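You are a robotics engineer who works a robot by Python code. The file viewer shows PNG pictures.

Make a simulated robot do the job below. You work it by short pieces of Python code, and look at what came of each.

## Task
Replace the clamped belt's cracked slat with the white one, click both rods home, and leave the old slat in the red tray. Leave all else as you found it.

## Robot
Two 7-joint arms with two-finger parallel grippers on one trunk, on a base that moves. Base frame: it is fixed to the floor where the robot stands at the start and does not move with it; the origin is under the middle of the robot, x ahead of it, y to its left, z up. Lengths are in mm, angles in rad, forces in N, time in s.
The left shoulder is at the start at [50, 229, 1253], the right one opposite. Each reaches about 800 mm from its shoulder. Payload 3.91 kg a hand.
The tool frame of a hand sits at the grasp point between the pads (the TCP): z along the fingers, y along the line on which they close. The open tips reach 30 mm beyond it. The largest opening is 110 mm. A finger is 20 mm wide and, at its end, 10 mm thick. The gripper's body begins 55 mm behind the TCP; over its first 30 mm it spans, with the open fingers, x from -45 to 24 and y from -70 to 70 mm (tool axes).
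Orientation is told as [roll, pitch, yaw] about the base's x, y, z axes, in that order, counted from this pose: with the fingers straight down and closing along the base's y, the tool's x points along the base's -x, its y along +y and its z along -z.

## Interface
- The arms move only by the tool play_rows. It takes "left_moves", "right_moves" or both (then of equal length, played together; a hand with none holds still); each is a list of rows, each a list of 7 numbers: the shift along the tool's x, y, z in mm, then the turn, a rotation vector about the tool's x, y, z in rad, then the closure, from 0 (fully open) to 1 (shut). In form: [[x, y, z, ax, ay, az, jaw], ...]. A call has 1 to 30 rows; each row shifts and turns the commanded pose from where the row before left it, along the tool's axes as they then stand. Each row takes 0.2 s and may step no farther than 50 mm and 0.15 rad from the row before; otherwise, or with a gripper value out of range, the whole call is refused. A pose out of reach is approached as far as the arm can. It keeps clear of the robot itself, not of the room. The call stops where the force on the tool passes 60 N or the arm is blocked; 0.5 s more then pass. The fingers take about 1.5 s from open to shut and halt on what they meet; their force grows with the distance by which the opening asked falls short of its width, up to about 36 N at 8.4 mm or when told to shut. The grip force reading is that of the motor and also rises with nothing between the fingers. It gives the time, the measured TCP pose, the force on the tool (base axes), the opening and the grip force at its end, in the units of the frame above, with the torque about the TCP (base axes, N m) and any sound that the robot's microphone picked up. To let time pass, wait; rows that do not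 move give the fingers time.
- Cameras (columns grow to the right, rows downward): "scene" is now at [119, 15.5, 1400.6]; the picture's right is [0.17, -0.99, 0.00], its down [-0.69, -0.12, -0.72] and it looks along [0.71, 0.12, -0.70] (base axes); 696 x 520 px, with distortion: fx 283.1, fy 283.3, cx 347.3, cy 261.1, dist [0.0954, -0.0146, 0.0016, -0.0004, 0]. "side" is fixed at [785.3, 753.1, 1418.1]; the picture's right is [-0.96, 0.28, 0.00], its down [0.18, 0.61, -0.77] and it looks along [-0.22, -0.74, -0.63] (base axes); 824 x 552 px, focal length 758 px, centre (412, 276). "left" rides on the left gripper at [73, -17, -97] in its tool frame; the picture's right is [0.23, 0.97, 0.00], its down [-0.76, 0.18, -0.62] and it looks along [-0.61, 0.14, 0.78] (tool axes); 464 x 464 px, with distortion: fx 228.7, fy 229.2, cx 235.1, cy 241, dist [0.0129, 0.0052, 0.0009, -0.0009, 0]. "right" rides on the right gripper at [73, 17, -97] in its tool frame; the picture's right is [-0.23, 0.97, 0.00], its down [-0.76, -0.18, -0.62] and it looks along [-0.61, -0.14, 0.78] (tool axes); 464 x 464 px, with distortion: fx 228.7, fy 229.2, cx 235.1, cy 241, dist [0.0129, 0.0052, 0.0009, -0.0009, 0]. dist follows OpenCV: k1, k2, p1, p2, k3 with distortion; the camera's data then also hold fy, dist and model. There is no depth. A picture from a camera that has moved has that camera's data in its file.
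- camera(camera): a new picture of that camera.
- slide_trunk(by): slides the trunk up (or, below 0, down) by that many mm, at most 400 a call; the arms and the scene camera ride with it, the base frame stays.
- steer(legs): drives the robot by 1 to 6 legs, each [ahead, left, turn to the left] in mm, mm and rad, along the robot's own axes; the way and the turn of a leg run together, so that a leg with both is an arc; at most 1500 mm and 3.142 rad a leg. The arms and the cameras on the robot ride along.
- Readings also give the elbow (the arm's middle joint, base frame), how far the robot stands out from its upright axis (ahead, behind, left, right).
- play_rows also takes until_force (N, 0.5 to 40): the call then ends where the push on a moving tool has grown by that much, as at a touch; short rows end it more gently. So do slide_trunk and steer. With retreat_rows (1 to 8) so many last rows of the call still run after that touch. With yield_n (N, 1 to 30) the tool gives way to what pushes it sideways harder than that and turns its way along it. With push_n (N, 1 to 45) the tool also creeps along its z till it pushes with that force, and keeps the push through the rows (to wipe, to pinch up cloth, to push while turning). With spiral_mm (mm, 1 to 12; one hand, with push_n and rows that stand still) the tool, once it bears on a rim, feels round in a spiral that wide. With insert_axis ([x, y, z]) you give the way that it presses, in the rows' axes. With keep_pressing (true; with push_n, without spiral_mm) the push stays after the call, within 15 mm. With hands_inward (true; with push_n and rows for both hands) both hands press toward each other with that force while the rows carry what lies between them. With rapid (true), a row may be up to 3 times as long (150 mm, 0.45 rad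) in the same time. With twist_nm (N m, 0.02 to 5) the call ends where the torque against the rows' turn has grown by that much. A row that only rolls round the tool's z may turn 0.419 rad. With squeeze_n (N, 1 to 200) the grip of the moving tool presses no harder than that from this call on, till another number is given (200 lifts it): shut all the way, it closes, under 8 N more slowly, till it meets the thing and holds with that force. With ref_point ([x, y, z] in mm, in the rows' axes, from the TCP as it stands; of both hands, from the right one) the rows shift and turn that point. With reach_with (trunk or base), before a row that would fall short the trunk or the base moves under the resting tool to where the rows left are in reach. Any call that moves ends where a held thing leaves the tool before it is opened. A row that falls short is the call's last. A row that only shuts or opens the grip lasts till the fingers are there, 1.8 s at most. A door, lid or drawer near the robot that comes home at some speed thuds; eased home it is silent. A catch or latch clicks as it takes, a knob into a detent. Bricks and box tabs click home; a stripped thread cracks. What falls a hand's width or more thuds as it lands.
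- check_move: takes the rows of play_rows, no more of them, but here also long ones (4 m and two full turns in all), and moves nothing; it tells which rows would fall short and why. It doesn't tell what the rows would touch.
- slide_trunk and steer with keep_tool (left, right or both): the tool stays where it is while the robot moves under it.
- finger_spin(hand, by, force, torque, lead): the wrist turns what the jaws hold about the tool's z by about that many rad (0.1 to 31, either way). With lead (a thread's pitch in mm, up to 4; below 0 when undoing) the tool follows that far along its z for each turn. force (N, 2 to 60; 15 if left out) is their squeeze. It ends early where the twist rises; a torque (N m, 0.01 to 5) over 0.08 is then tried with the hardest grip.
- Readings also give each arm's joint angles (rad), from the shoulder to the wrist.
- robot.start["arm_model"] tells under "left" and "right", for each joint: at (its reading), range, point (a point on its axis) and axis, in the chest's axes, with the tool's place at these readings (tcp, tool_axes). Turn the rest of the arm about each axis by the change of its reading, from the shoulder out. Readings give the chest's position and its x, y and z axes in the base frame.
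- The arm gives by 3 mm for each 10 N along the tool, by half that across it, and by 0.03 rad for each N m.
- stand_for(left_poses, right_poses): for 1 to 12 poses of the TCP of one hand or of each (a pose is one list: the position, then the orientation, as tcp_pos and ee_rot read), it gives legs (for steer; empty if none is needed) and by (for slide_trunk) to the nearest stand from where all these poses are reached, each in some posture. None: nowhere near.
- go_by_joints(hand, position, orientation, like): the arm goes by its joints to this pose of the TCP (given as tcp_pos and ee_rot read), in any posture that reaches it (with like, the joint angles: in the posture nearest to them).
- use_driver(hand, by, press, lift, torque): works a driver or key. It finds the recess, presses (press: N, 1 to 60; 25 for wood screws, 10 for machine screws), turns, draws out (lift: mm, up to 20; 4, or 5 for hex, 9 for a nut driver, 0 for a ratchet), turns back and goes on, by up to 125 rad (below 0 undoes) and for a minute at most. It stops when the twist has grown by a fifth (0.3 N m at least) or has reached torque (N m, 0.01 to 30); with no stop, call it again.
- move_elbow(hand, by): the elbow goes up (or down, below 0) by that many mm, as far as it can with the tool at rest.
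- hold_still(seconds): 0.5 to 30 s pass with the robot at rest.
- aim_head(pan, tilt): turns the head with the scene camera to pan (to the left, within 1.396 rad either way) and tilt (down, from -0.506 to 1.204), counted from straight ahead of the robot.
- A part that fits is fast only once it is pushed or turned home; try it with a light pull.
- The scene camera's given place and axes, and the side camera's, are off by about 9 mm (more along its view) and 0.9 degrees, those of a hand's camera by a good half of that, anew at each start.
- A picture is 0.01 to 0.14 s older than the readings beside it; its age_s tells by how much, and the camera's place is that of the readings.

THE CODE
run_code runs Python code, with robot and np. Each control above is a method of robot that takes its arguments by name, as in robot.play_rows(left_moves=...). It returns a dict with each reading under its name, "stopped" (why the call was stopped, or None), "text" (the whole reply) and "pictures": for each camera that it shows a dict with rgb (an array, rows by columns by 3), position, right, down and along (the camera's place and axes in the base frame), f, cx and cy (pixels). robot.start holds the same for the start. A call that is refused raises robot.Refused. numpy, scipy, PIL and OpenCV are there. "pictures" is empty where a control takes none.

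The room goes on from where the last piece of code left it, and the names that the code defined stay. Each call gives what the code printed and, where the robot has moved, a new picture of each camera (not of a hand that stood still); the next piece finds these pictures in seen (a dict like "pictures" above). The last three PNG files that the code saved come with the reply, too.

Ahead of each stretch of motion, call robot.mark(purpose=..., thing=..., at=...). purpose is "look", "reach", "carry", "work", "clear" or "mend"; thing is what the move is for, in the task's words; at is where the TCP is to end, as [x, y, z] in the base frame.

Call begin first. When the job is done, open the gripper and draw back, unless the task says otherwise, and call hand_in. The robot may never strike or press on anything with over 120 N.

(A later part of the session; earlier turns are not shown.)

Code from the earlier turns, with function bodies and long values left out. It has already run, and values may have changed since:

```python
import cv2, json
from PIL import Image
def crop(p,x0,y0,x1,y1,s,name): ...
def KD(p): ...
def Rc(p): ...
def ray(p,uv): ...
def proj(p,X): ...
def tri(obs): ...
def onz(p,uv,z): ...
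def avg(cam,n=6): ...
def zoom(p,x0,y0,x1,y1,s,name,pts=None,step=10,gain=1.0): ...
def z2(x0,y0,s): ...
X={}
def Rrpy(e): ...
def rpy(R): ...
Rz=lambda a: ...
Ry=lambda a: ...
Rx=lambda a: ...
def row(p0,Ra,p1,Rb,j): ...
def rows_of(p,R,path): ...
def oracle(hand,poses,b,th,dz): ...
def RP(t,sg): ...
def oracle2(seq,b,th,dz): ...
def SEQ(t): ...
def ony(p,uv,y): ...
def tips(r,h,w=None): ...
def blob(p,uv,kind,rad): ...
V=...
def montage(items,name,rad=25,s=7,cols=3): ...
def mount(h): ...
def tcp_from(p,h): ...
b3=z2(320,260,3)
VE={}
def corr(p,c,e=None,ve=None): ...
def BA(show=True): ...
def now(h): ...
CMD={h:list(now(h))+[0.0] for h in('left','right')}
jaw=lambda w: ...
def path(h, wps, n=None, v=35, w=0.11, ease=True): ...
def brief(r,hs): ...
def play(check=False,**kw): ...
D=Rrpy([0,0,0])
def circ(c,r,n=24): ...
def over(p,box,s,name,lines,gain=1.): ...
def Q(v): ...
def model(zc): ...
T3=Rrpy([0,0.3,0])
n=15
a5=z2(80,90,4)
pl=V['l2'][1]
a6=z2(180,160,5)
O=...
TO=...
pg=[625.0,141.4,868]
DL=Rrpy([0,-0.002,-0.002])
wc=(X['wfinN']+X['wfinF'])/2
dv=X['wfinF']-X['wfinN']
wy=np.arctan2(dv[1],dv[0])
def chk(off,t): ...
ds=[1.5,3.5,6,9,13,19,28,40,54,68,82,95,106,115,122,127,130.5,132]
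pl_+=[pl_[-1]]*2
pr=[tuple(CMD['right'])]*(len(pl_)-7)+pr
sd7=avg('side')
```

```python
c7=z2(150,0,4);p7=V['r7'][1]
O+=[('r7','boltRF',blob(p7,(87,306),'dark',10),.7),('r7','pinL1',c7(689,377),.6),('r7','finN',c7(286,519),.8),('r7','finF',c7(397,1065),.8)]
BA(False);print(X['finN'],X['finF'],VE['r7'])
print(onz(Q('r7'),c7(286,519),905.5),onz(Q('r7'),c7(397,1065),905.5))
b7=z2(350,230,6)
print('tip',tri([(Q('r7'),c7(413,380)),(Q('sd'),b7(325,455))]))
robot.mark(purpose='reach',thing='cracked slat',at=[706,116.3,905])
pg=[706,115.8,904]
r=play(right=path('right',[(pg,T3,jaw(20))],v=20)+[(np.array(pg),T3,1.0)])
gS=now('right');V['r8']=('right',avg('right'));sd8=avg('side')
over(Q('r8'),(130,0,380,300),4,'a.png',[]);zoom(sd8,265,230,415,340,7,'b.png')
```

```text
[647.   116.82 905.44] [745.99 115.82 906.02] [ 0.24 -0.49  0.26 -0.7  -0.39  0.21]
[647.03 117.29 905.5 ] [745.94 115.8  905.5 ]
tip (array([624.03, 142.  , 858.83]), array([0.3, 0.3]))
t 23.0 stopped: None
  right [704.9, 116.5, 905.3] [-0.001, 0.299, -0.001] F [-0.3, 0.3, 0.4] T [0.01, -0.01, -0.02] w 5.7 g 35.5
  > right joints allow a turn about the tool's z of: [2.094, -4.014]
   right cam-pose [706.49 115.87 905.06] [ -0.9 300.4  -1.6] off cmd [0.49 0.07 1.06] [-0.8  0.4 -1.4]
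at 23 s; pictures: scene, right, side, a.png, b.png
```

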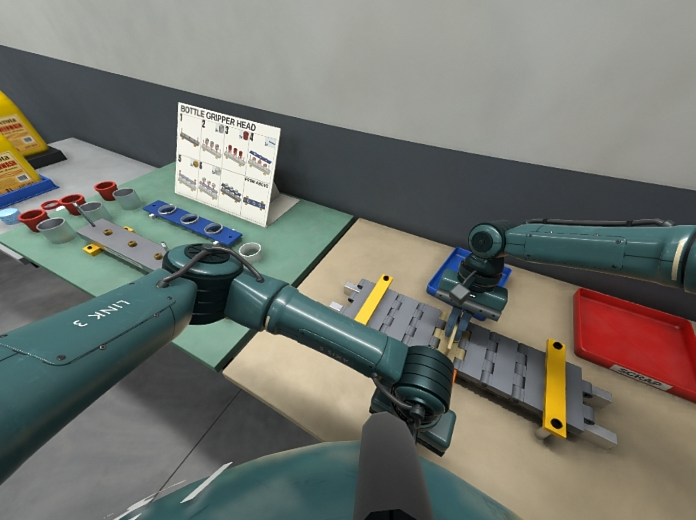

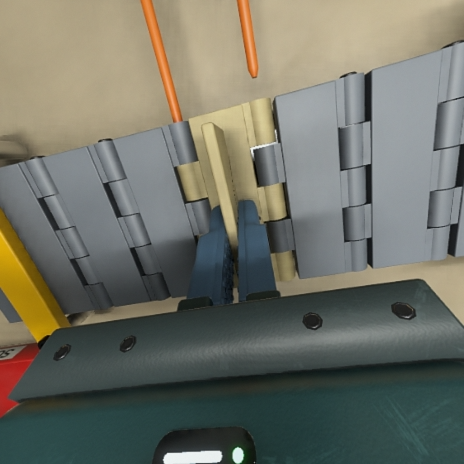

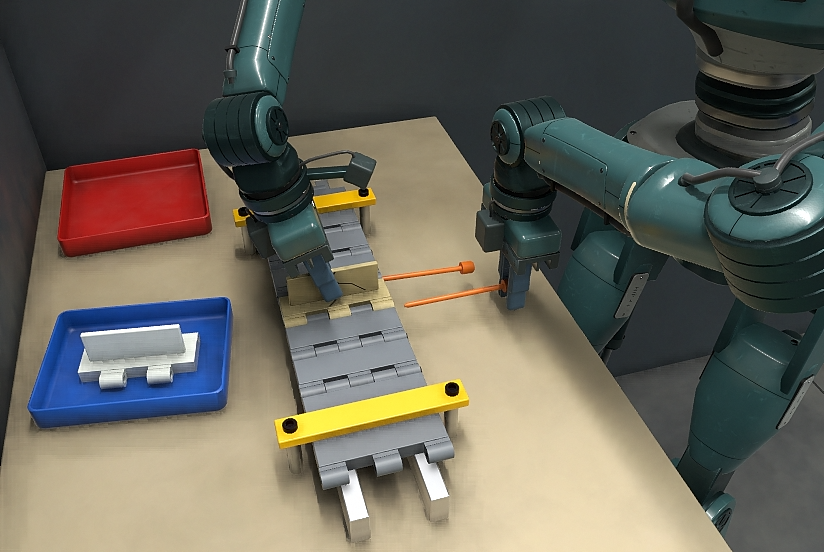

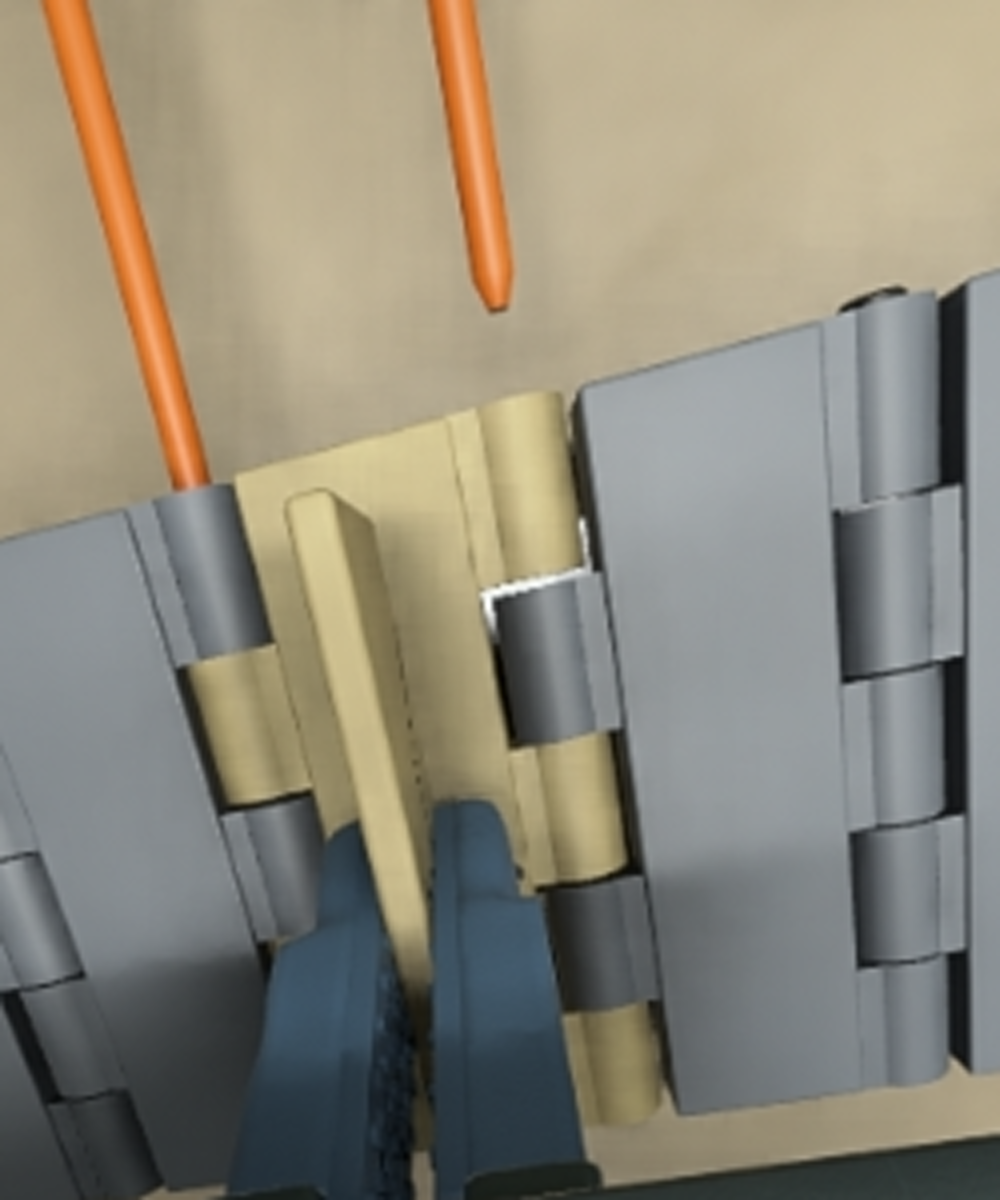

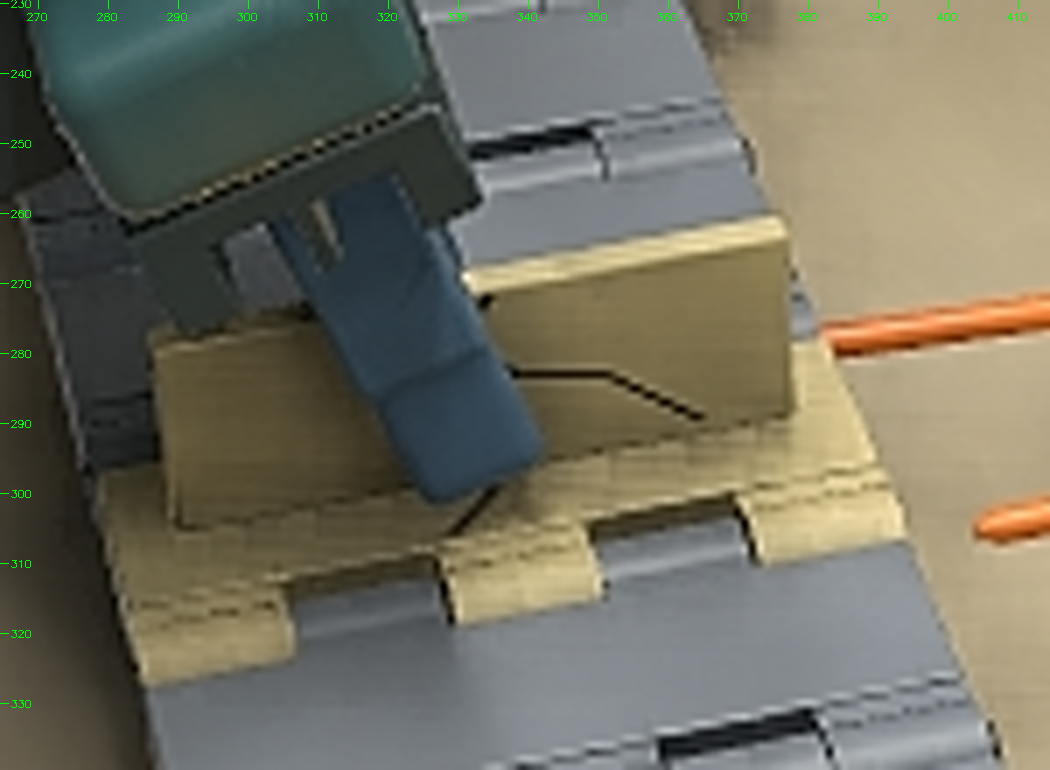

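```python
robot.mark(purpose='carry',thing='cracked slat',at=[706.5,116,940])
r=play(right=[(np.array([706.3,116.0,904+d]),T3,1.0) for d in (2,6,11,18,27,36)])
V['r9']=('right',avg('right'));sd9=avg('side');sc9=avg('scene')
over(Q('r9'),(130,0,380,300),4,'a.png',[]);zoom(sd9,265,210,415,340,7,'b.png')
rc=[onz(Q('sd'),uv,847) for uv in [(212,218),(199,150),(58,242),(65,168)]];print(np.array(rc),np.mean(rc,0))
print(tri([(Q('sd'),(58.5,241.5)),(Q('sc1'),b3(780,84))]))
```

```text
t 24.7 stopped: None
  right [707.3, 116.2, 942.1] [-0.001, 0.299, -0.001] F [0.0, -0.4, -0.9] T [-0.02, -0.03, -0.02] w 5.6 g 35.7
  > right joints allow a turn about the tool's z of: [2.094, -4.014]
   right cam-pose [707.14 116.17 942.66] [ -1.5 300.7  -2.5] off cmd [0.84 0.17 2.66] [-1.4  0.7 -2.1]
[[ 814.84 -110.88  847.  ]
 [ 818.23 -297.31  847.  ]
 [1006.75 -113.87  847.  ]
 [1008.62 -301.53  847.  ]] [ 912.11 -205.9   847.  ]
(array([1006.57, -117.39,  844.51]), array([0.75, 0.75]))
at 25 s; pictures: scene, right, side, a.png, b.png
```

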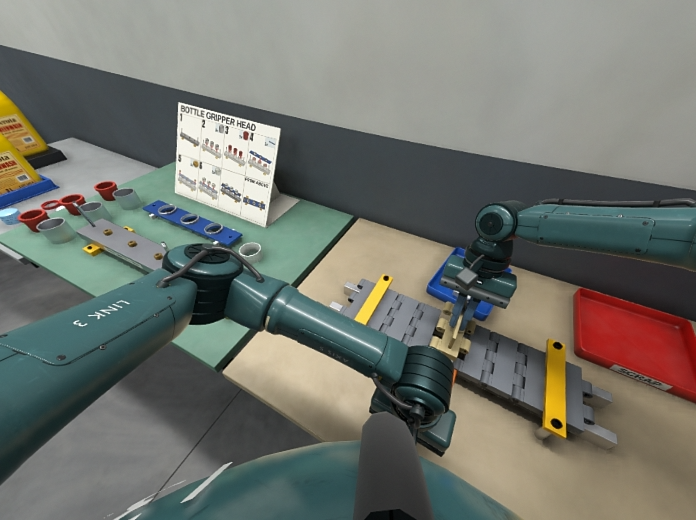

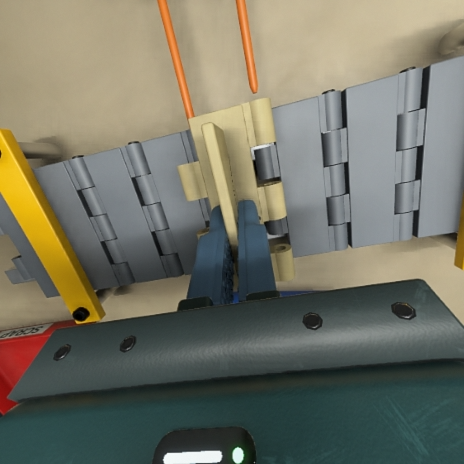

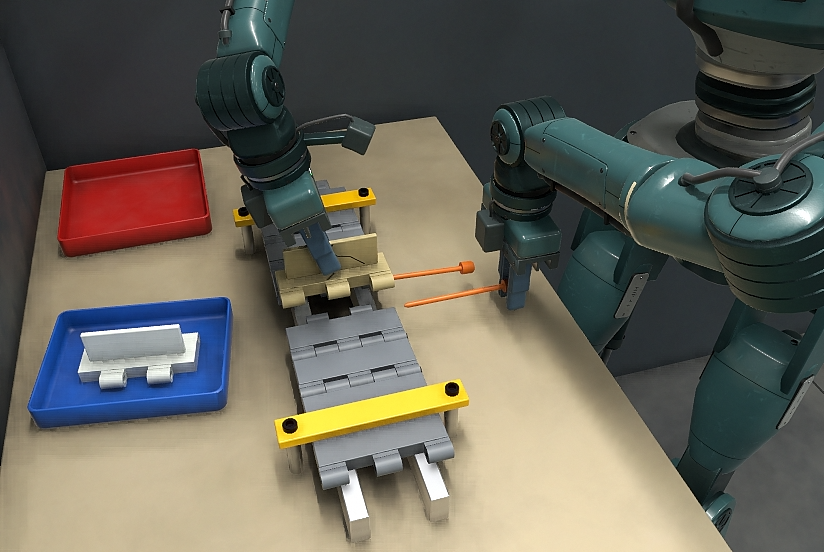

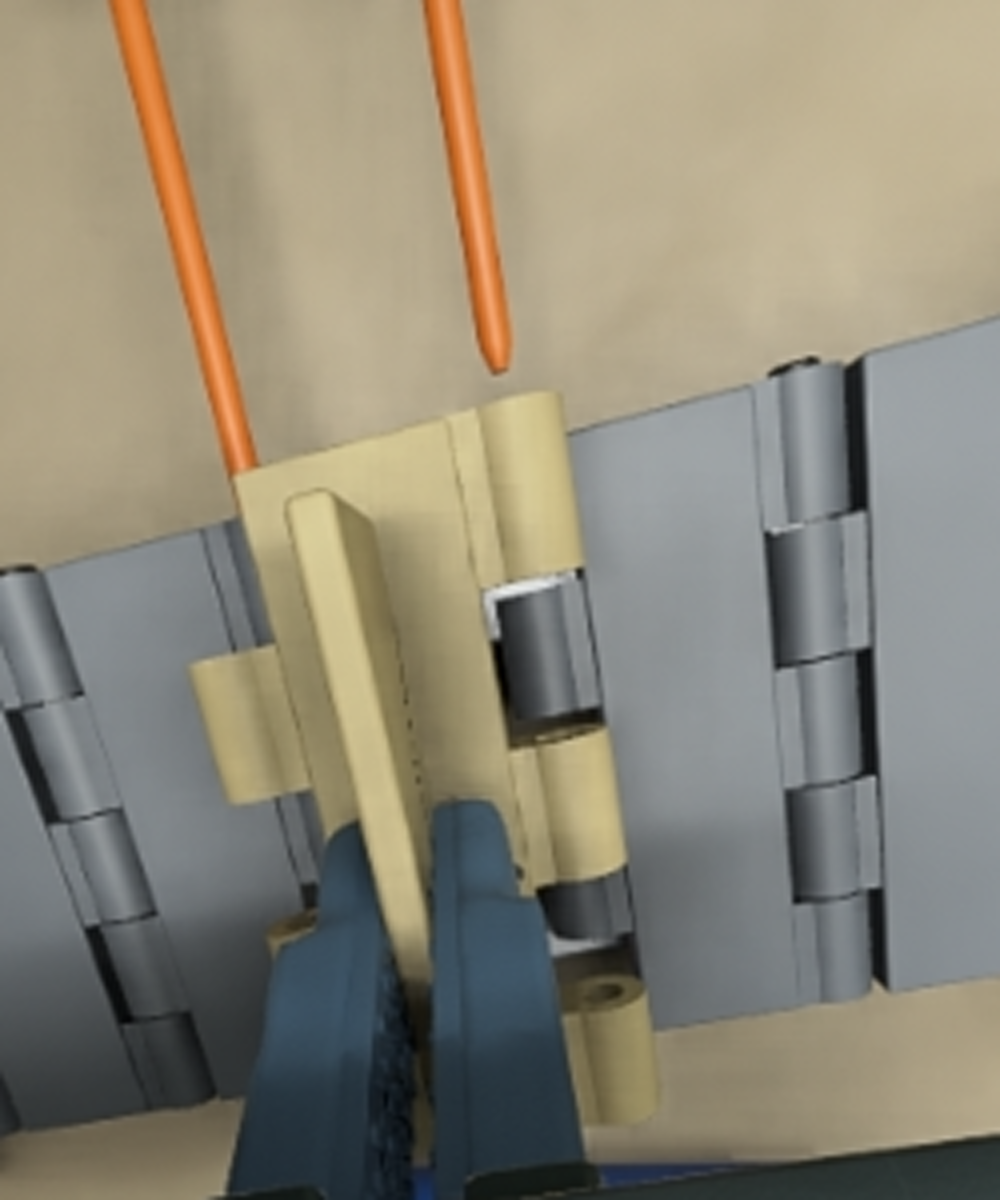

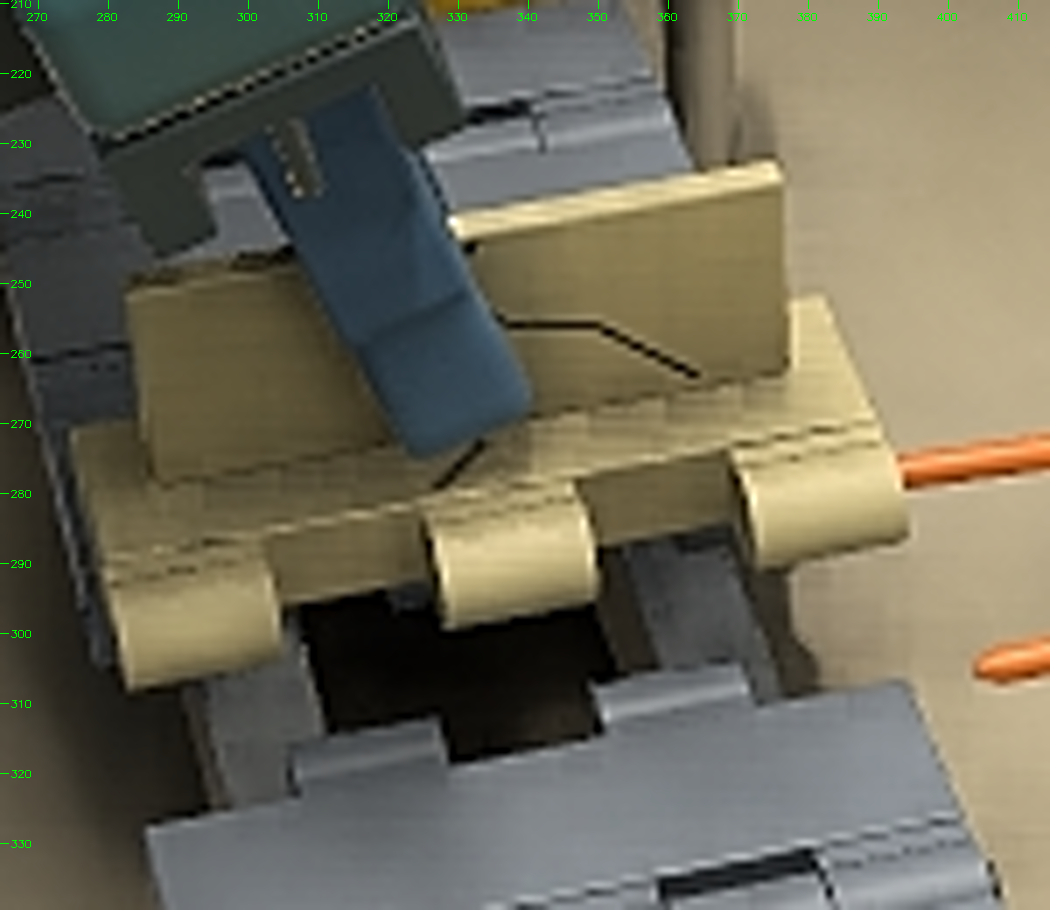

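```python
Ryaw=lambda a:Rrpy([0,.3,a])
robot.mark(purpose='carry',thing='cracked slat',at=[895,-200,877])
r=play(right=path('right',[([725,80,965],Ryaw(.35),1.),([805,-70,972],Ryaw(1.5),1.),([885,-190,945],Ryaw(2.7),1.),([895,-200,886],Ryaw(2.99),1.)],v=30,w=.135))
if r and not r['stopped']:
    r=play(right=[(np.array([895,-200,886-d]),Ryaw(2.99),1.) for d in (3,6,8,10,12,14,16)],until_force=3)
```

```text
t 30.2 stopped: None
  right [894.8, -200.4, 888.8] [-0.001, 0.301, 2.989] F [-0.8, 0.3, -0.6] T [-0.02, 0.01, -0.02] w 5.6 g 35.9
  > right joints allow a turn about the tool's z of: [5.585, -0.349]
   right cam-pose [ 896.24 -200.46  889.54] [  -2.4  301.4 2990.3] off cmd [ 1.24 -0.46  3.54] [ 2.1 -1.8  1. ]
t 32.3 stopped: stopped in row 7 (right hand): the force on the tool changed by as much as was asked; the commanded pose now lies on the row's line, as far along as the tool got
  right [894.2, -200.6, 875.8] [-0.003, 0.302, 2.989] F [0.9, 0.0, 0.3] T [0.0, 0.0, 0.01] w 5.6 g 35.0
  > right joints allow a turn about the tool's z of: [5.585, -0.349]
  > stopped in row 7 (right hand): the force on the tool changed by as much as was asked; the commanded pose now lies on the row's line, as far along as the tool got
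   right cam-pose [ 895.63 -200.24  876.39] [  -0.9  302.  2988.4] off cmd [ 0.63 -0.24  6.39] [ 0.6 -2.1 -1.3]
at 32 s; pictures: scene, right, side
```

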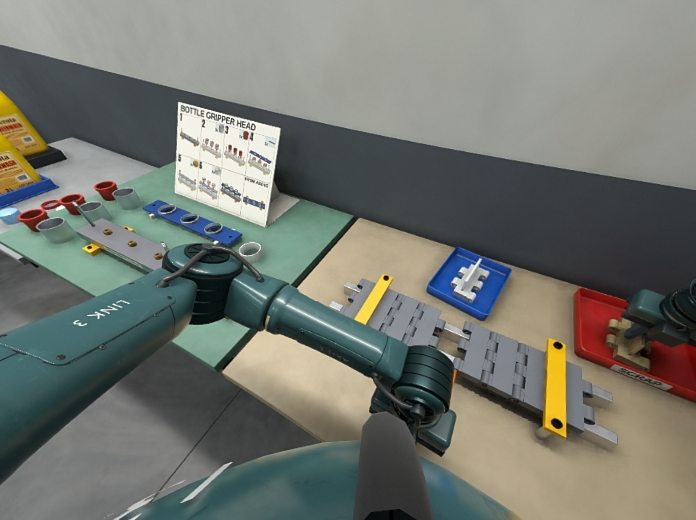

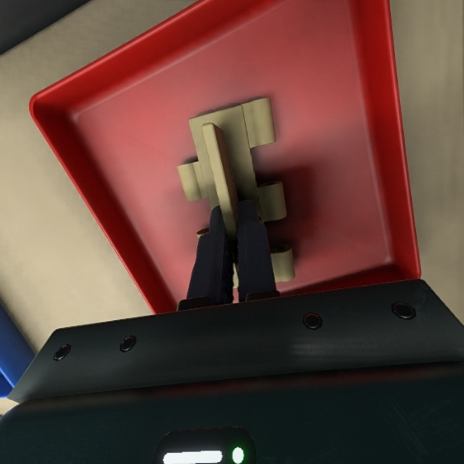

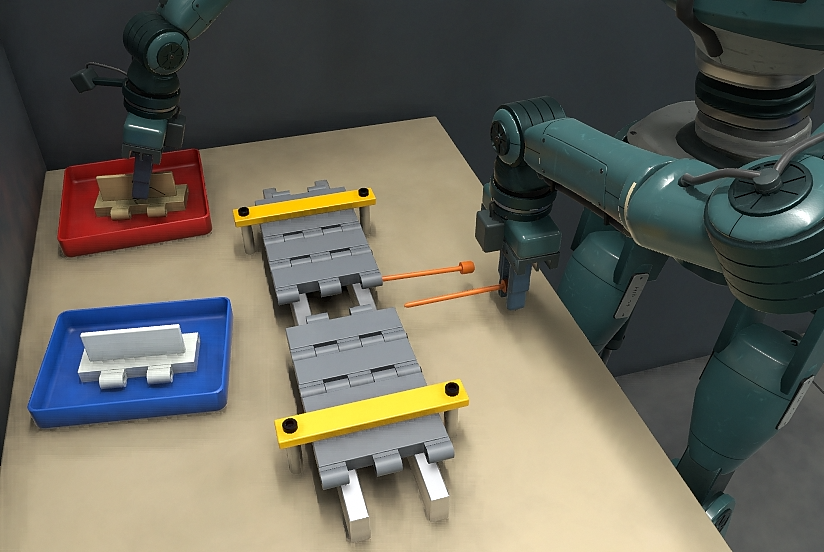

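```python
sdgap=avg('side');scgap=avg('scene')
p0,Ra,_=CMD['right']
robot.mark(purpose='clear',thing='cracked slat',at=[895,-200,877])
r=play(right=[(p0,Ra,jaw(30))])
wc=(X['wfinN']+X['wfinF'])/2;dv=X['wfinF']-X['wfinN'];wy=np.arctan2(dv[1],dv[0])
pw=wc+Rz(np.pi+wy)@[9.7,0,0];print(pw,wy)
robot.mark(purpose='reach',thing='white slat',at=[float(pw[0]),float(pw[1]),925])
r=play(right=path('right',[([895.6,-200,918],Ra,jaw(30)),([897,-120,945],Ra,jaw(30)),([902,60,945],Ryaw(np.pi+wy),jaw(30)),([pw[0],pw[1],925],Ryaw(np.pi+wy),jaw(30))],v=33))
V['r10']=('right',avg('right'));sd10=avg('side')
zoom(V['r10'][1],130,50,380,300,4,'a.png',pts=proj(Q('r10'),[X['wfinN'],X['wfinF']]))
```

```text
t 33.6 stopped: None
  right [894.3, -200.8, 876.0] [-0.003, 0.302, 2.989] F [-0.6, 0.2, -0.1] T [0.01, 0.01, 0.02] w 30.5 g 0.0
  > left_mean force: [-0.24, 0.06, 0.13]
  > right_mean force: [-0.21, 0.12, 0.34]
  > right joints allow a turn about the tool's z of: [5.585, -0.349]
   right cam-pose [ 895.77 -200.42  876.59] [  -1.1  302.2 2988.1] off cmd [ 0.14 -0.18  0.19] [ 0.1 -0.3 -0.3]
[903.82 117.05 876.64] -0.14824143002187107
t 36.9 stopped: None
  right [901.0, 116.7, 921.8] [0.002, 0.298, 2.997] F [-0.4, 0.3, 0.5] T [0.02, -0.02, 0.0] w 30.5 g 0.1
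  > right joints allow a turn about the tool's z of: [5.061, -0.873]
   right cam-pose [901.62 118.35 922.58] [   0.3  299.3 2997.5] off cmd [-2.2   1.29 -2.42] [-0.1  0.7  4.1]
at 37 s; pictures: scene, right, side, a.png
```

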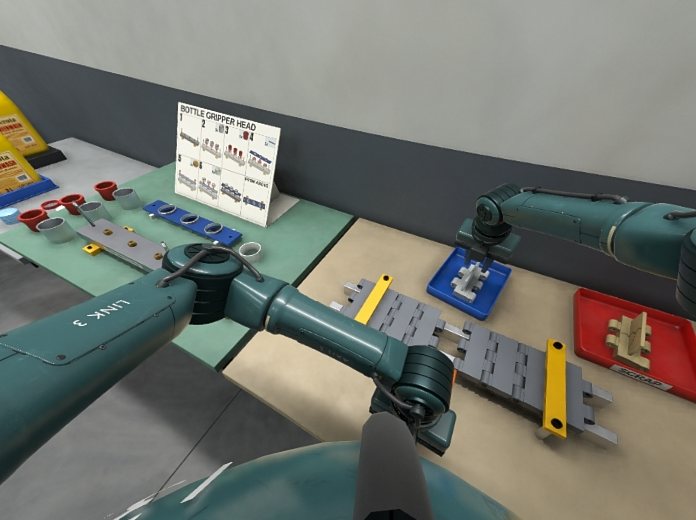

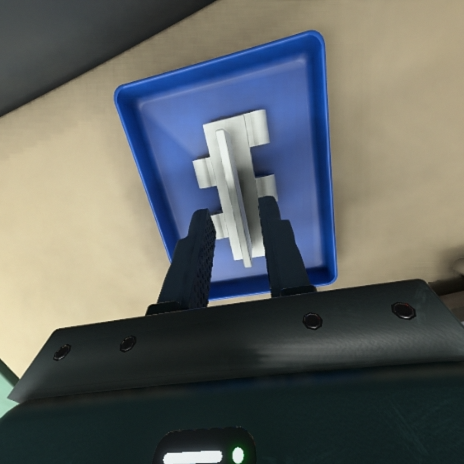

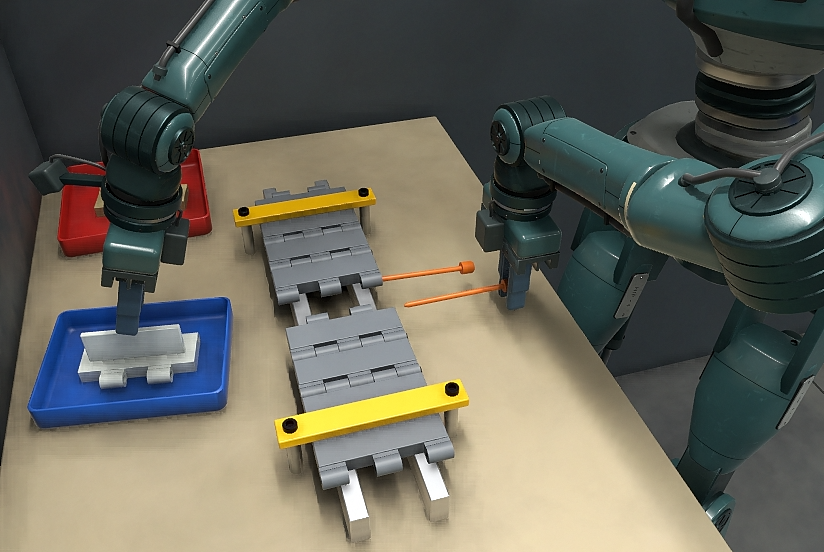

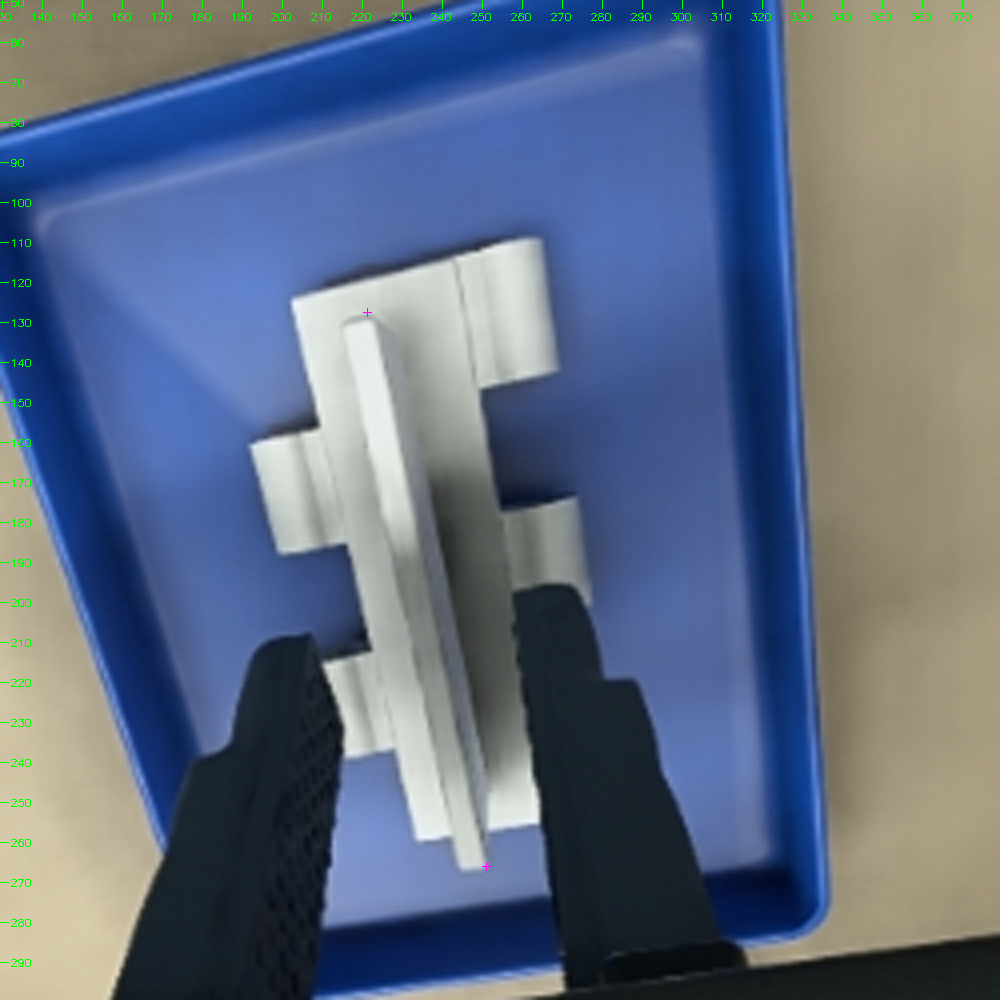

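```python
a10=z2(130,50,4)
q10=corr(V['r10'][1],'right');q7=corr(V['r7'][1],'right');q8=corr(V['r8'][1],'right');a8=z2(130,0,4)
oN,oF=onz(q7,c7(286,519),905.5),onz(q7,c7(397,1065),905.5)
wN,wF=onz(q10,a10(360,320),876.8),onz(q10,a10(471,870),876.8)
print(oN,oF,onz(q8,a8(308,491),905.5),wN,wF,np.linalg.norm(oF-oN),np.linalg.norm(wF-wN))
yo=np.arctan2(*(oF-oN)[1::-1]);yw=np.arctan2(*(wF-wN)[1::-1]);print(yo,yw)
yg=yw+0.003
pw=wN+Rz(yg)@[gS[0][0]-oN[0],0,-0.4];print(pw,yg)
def resync(h):
    CMD[h][0],CMD[h][1]=now(h)
resync('right')
robot.mark(purpose='reach',thing='white slat',at=[float(v) for v in pw])
r=play(right=path('right',[(pw,Ryaw(yg),jaw(20))],v=20)+[(pw,Ryaw(yg),1.0)])
V['r11']=('right',avg('right'))
over(Q('r11'),(130,0,380,300),4,'a.png',[])
```

```text
[646.76 117.93 905.5 ] [745.48 116.42 905.5 ] [646.13 116.16 905.5 ] [962.   109.78 876.8 ] [864.75 125.81 876.8 ] 98.73591596935381 98.5619925970601
-0.015252281230806772 2.9782404331161074
[903.04 119.32 876.4 ] 2.9812404331161075
t 38.9 stopped: None
  right [904.0, 118.7, 875.6] [-0.001, 0.297, 2.982] F [-0.7, -0.3, -0.3] T [-0.01, -0.02, 0.0] w 5.5 g 35.4
  > right joints allow a turn about the tool's z of: [5.061, -0.873]
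   right cam-pose [904.75 118.08 876.11] [  -1.1  296.8 2980.1] off cmd [ 1.71 -1.24 -0.29] [ 1.5  3.  -0.8]
at 39 s; pictures: scene, right, side, a.png
```

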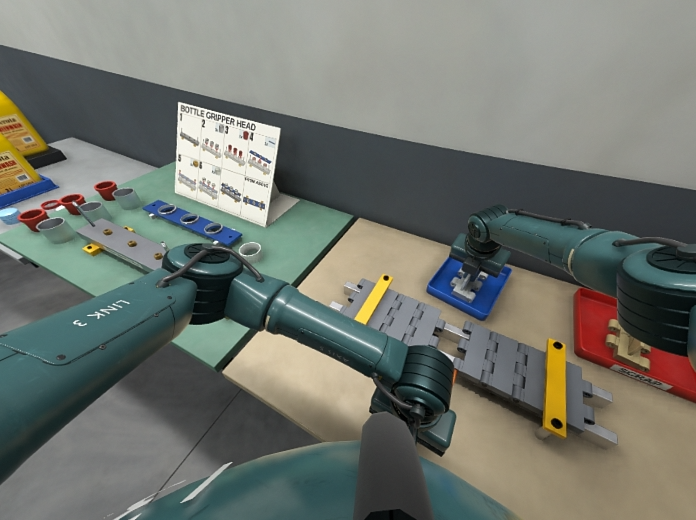

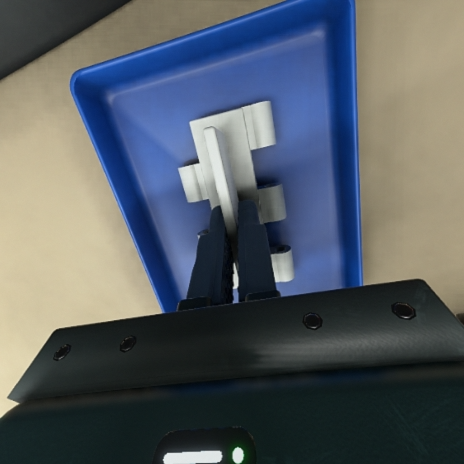

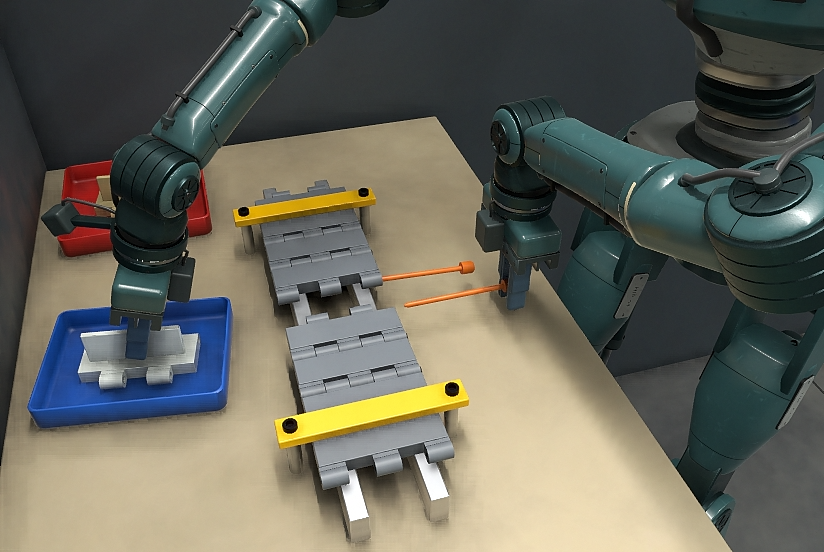

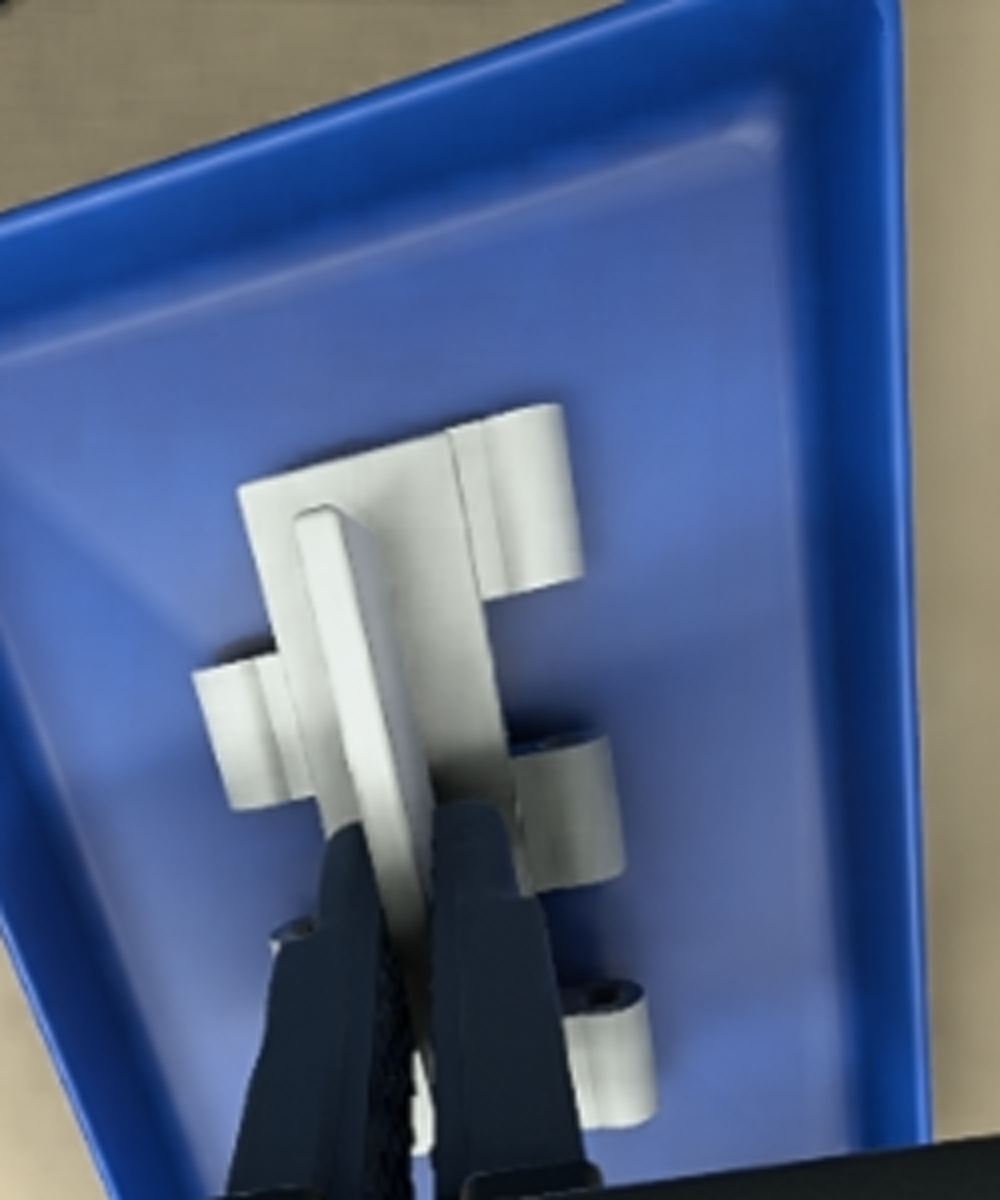

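```python
resync('right');p0,Ra,_=CMD['right']
Rw=lambda a:Rrpy([0,.297,a])
robot.mark(purpose='carry',thing='white slat',at=[705.5,116.2,925])
r=play(right=path('right',[(p0+[-1,0,35],Rw(2.96),1.),([870,116,948],Rw(2.35),1.),([790,114,958],Rw(1.3),1.),([712,116,945],Rw(.15),1.),([705.5,116.2,925],Rw(0),1.)],v=25,w=.135))
V['r12']=('right',avg('right'));sd12=avg('side')
over(Q('r12'),(130,0,380,300),4,'a.png',[]);zoom(sd12,265,210,415,340,7,'b.png')
```

```text
t 44.5 stopped: None
  right [704.3, 118.0, 925.4] [-0.005, 0.297, -0.002] F [0.1, -0.7, -0.8] T [0.01, 0.0, -0.02] w 5.4 g 36.6
  > right joints allow a turn about the tool's z of: [2.094, -4.014]
   right cam-pose [703.39 117.34 926.24] [ -2.9 296.8  -2.4] off cmd [-2.11  1.14  1.24] [-2.7 -0.2 -1.6]
at 45 s; pictures: scene, right, side, a.png, b.png
```

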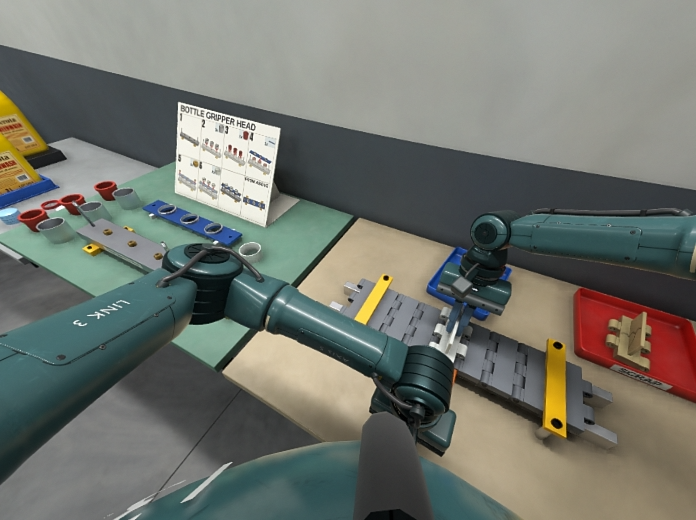

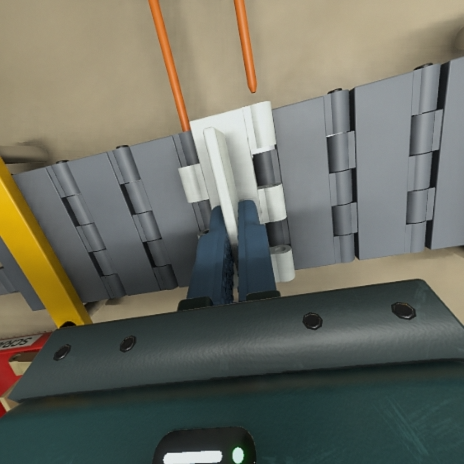

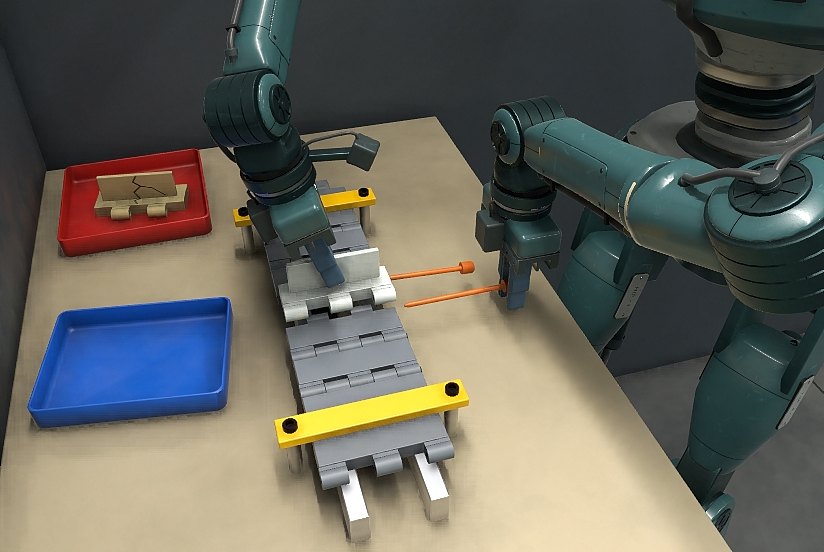

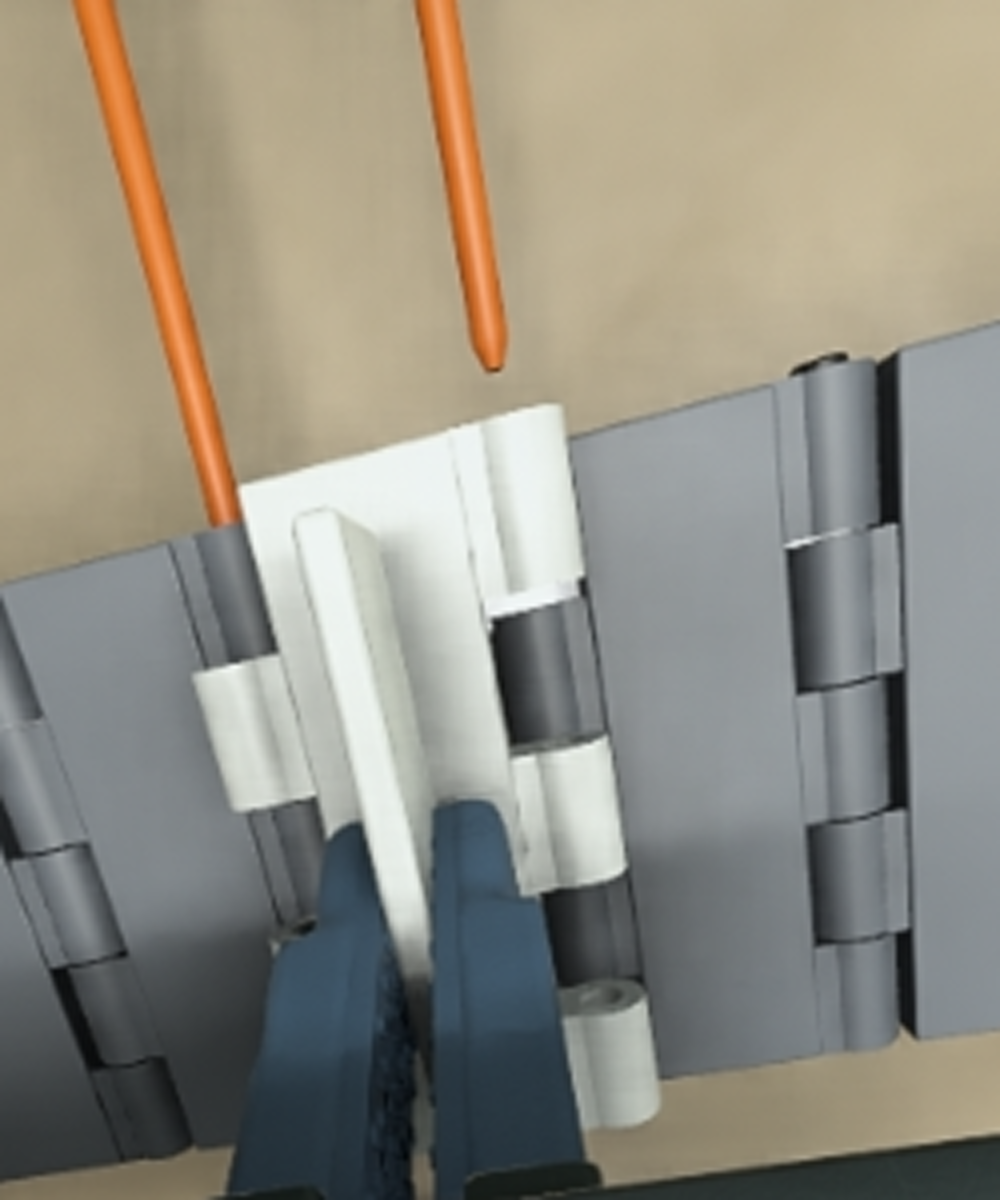

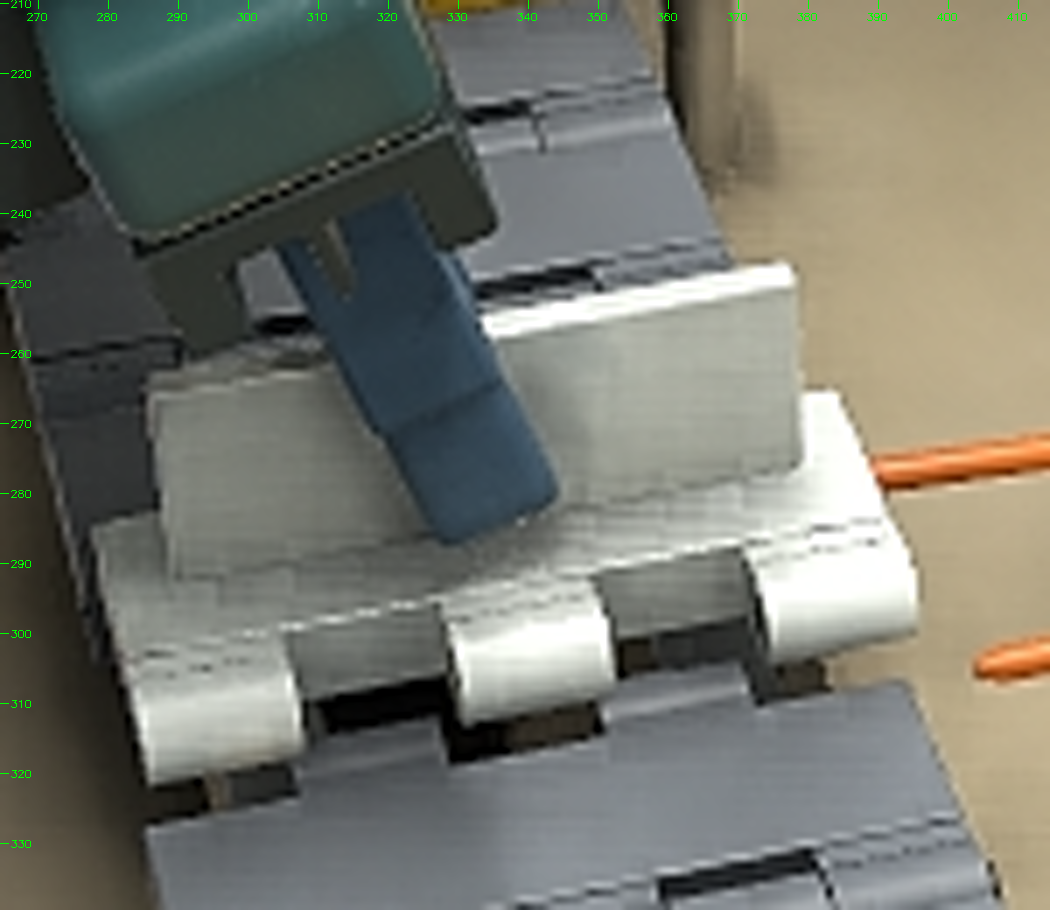

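```python
def rect(q,z,xr=(615,765),yr=(70,165),s=7):
    xs=np.arange(xr[0],xr[1],1/s);ys=np.arange(yr[0],yr[1],1/s)
    G=np.stack(list(np.meshgrid(xs,ys,indexing='ij'))+[np.full((len(xs),len(ys)),z)],-1)
    uv=proj(q,G.reshape(-1,3)).reshape(len(xs),len(ys),2).astype(np.float32)
    return cv2.remap(q['rgb'],uv[...,0],uv[...,1],cv2.INTER_CUBIC)
def edge(q,a,b,wv,n=161):
    # strongest colour step on the segment a..b (3D), averaged over +-wv
    a,b,wv=[np.array(v,float) for v in(a,b,wv)];t=np.linspace(0,1,n)
    G=a+t[:,None,None]*(b-a)+np.linspace(-1,1,21)[None,:,None]*wv
    uv=proj(q,G.reshape(-1,3)).reshape(n,21,2).astype(np.float32)
    pr=cv2.remap(q['rgb'].astype(np.float32),uv[...,0],uv[...,1],cv2.INTER_CUBIC).mean(1)
    from scipy.ndimage import gaussian_filter1d
    g=np.linalg.norm(gaussian_filter1d(pr,4,axis=0,order=1),axis=1)
    return a+t[g.argmax()]*(b-a)
q12=corr(V['r12'][1],'right');q9=corr(V['r9'][1],'right')
for nme,q,dz in[('old in',q8,0),('old up',q9,37.6),('white',q12,21.4)]:
    z=867+dz
    print(nme,'near edge',edge(q,[632,122,z],[640,122,z],[0,6,0])[0].round(2),'k1 far',edge(q,[657,138,z],[663,138,z],[0,3,0])[0].round(2),'k2 near',edge(q,[657,97,z],[665,97,z],[0,2,0])[0].round(2),'k2 far',edge(q,[680,97,z],[688,97,z],[0,2,0])[0].round(2),'k3 far',edge(q,[704,141,z],[712,141,z],[0,2,0])[0].round(2),'k5 far',edge(q,[752,143,z],[760,143,z],[0,1.5,0])[0].round(2),
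      'side',edge(q,[648,97,z],[648,104,z],[6,0,0])[1].round(2),'k5 side',edge(q,[745,146,z-7.5],[745,154,z-7.5],[6,0,0])[1].round(2),'k1 side',edge(q,[648,146,z-7.5],[648,152,z-7.5],[6,0,0])[1].round(2))
    print('   belt L edge',edge(q,[633,168,867],[641,168,867],[0,6,0])[0].round(2),'R edge',edge(q,[633,68,867],[641,68,867],[0,6,0])[0].round(2),'y L',edge(q,[673,180,867],[673,186,867],[6,0,0])[1].round(2),'y R',edge(q,[648,47,867],[648,53,867],[6,0,0])[1].round(2))
Image.fromarray(np.hstack([rect(q8,867),rect(q12,888.4)])).save('a.png')
```

```text
old in near edge 636.3 k1 far 661.09 k2 near 660.2 k2 far 683.4 k3 far 707.8 k5 far 756.05 side 99.23 k5 side 151.65 k1 side 151.7
   belt L edge 636.6 R edge 636.4 y L 183.49 y R 49.18
old up near edge 637.0 k1 far 662.1 k2 near 660.85 k2 far 684.0 k3 far 708.4 k5 far 756.75 side 99.67 k5 side 148.6 k1 side 148.96
   belt L edge 637.45 R edge 637.2 y L 184.16 y R 49.59
white near edge 635.0 k1 far 660.9 k2 near 658.7 k2 far 681.8 k3 far 705.7 k5 far 753.65 side 100.94 k5 side 149.95 k1 side 150.05
   belt L edge 636.75 R edge 637.45 y L 184.16 y R 48.99
at 45 s; pictures: a.png
```

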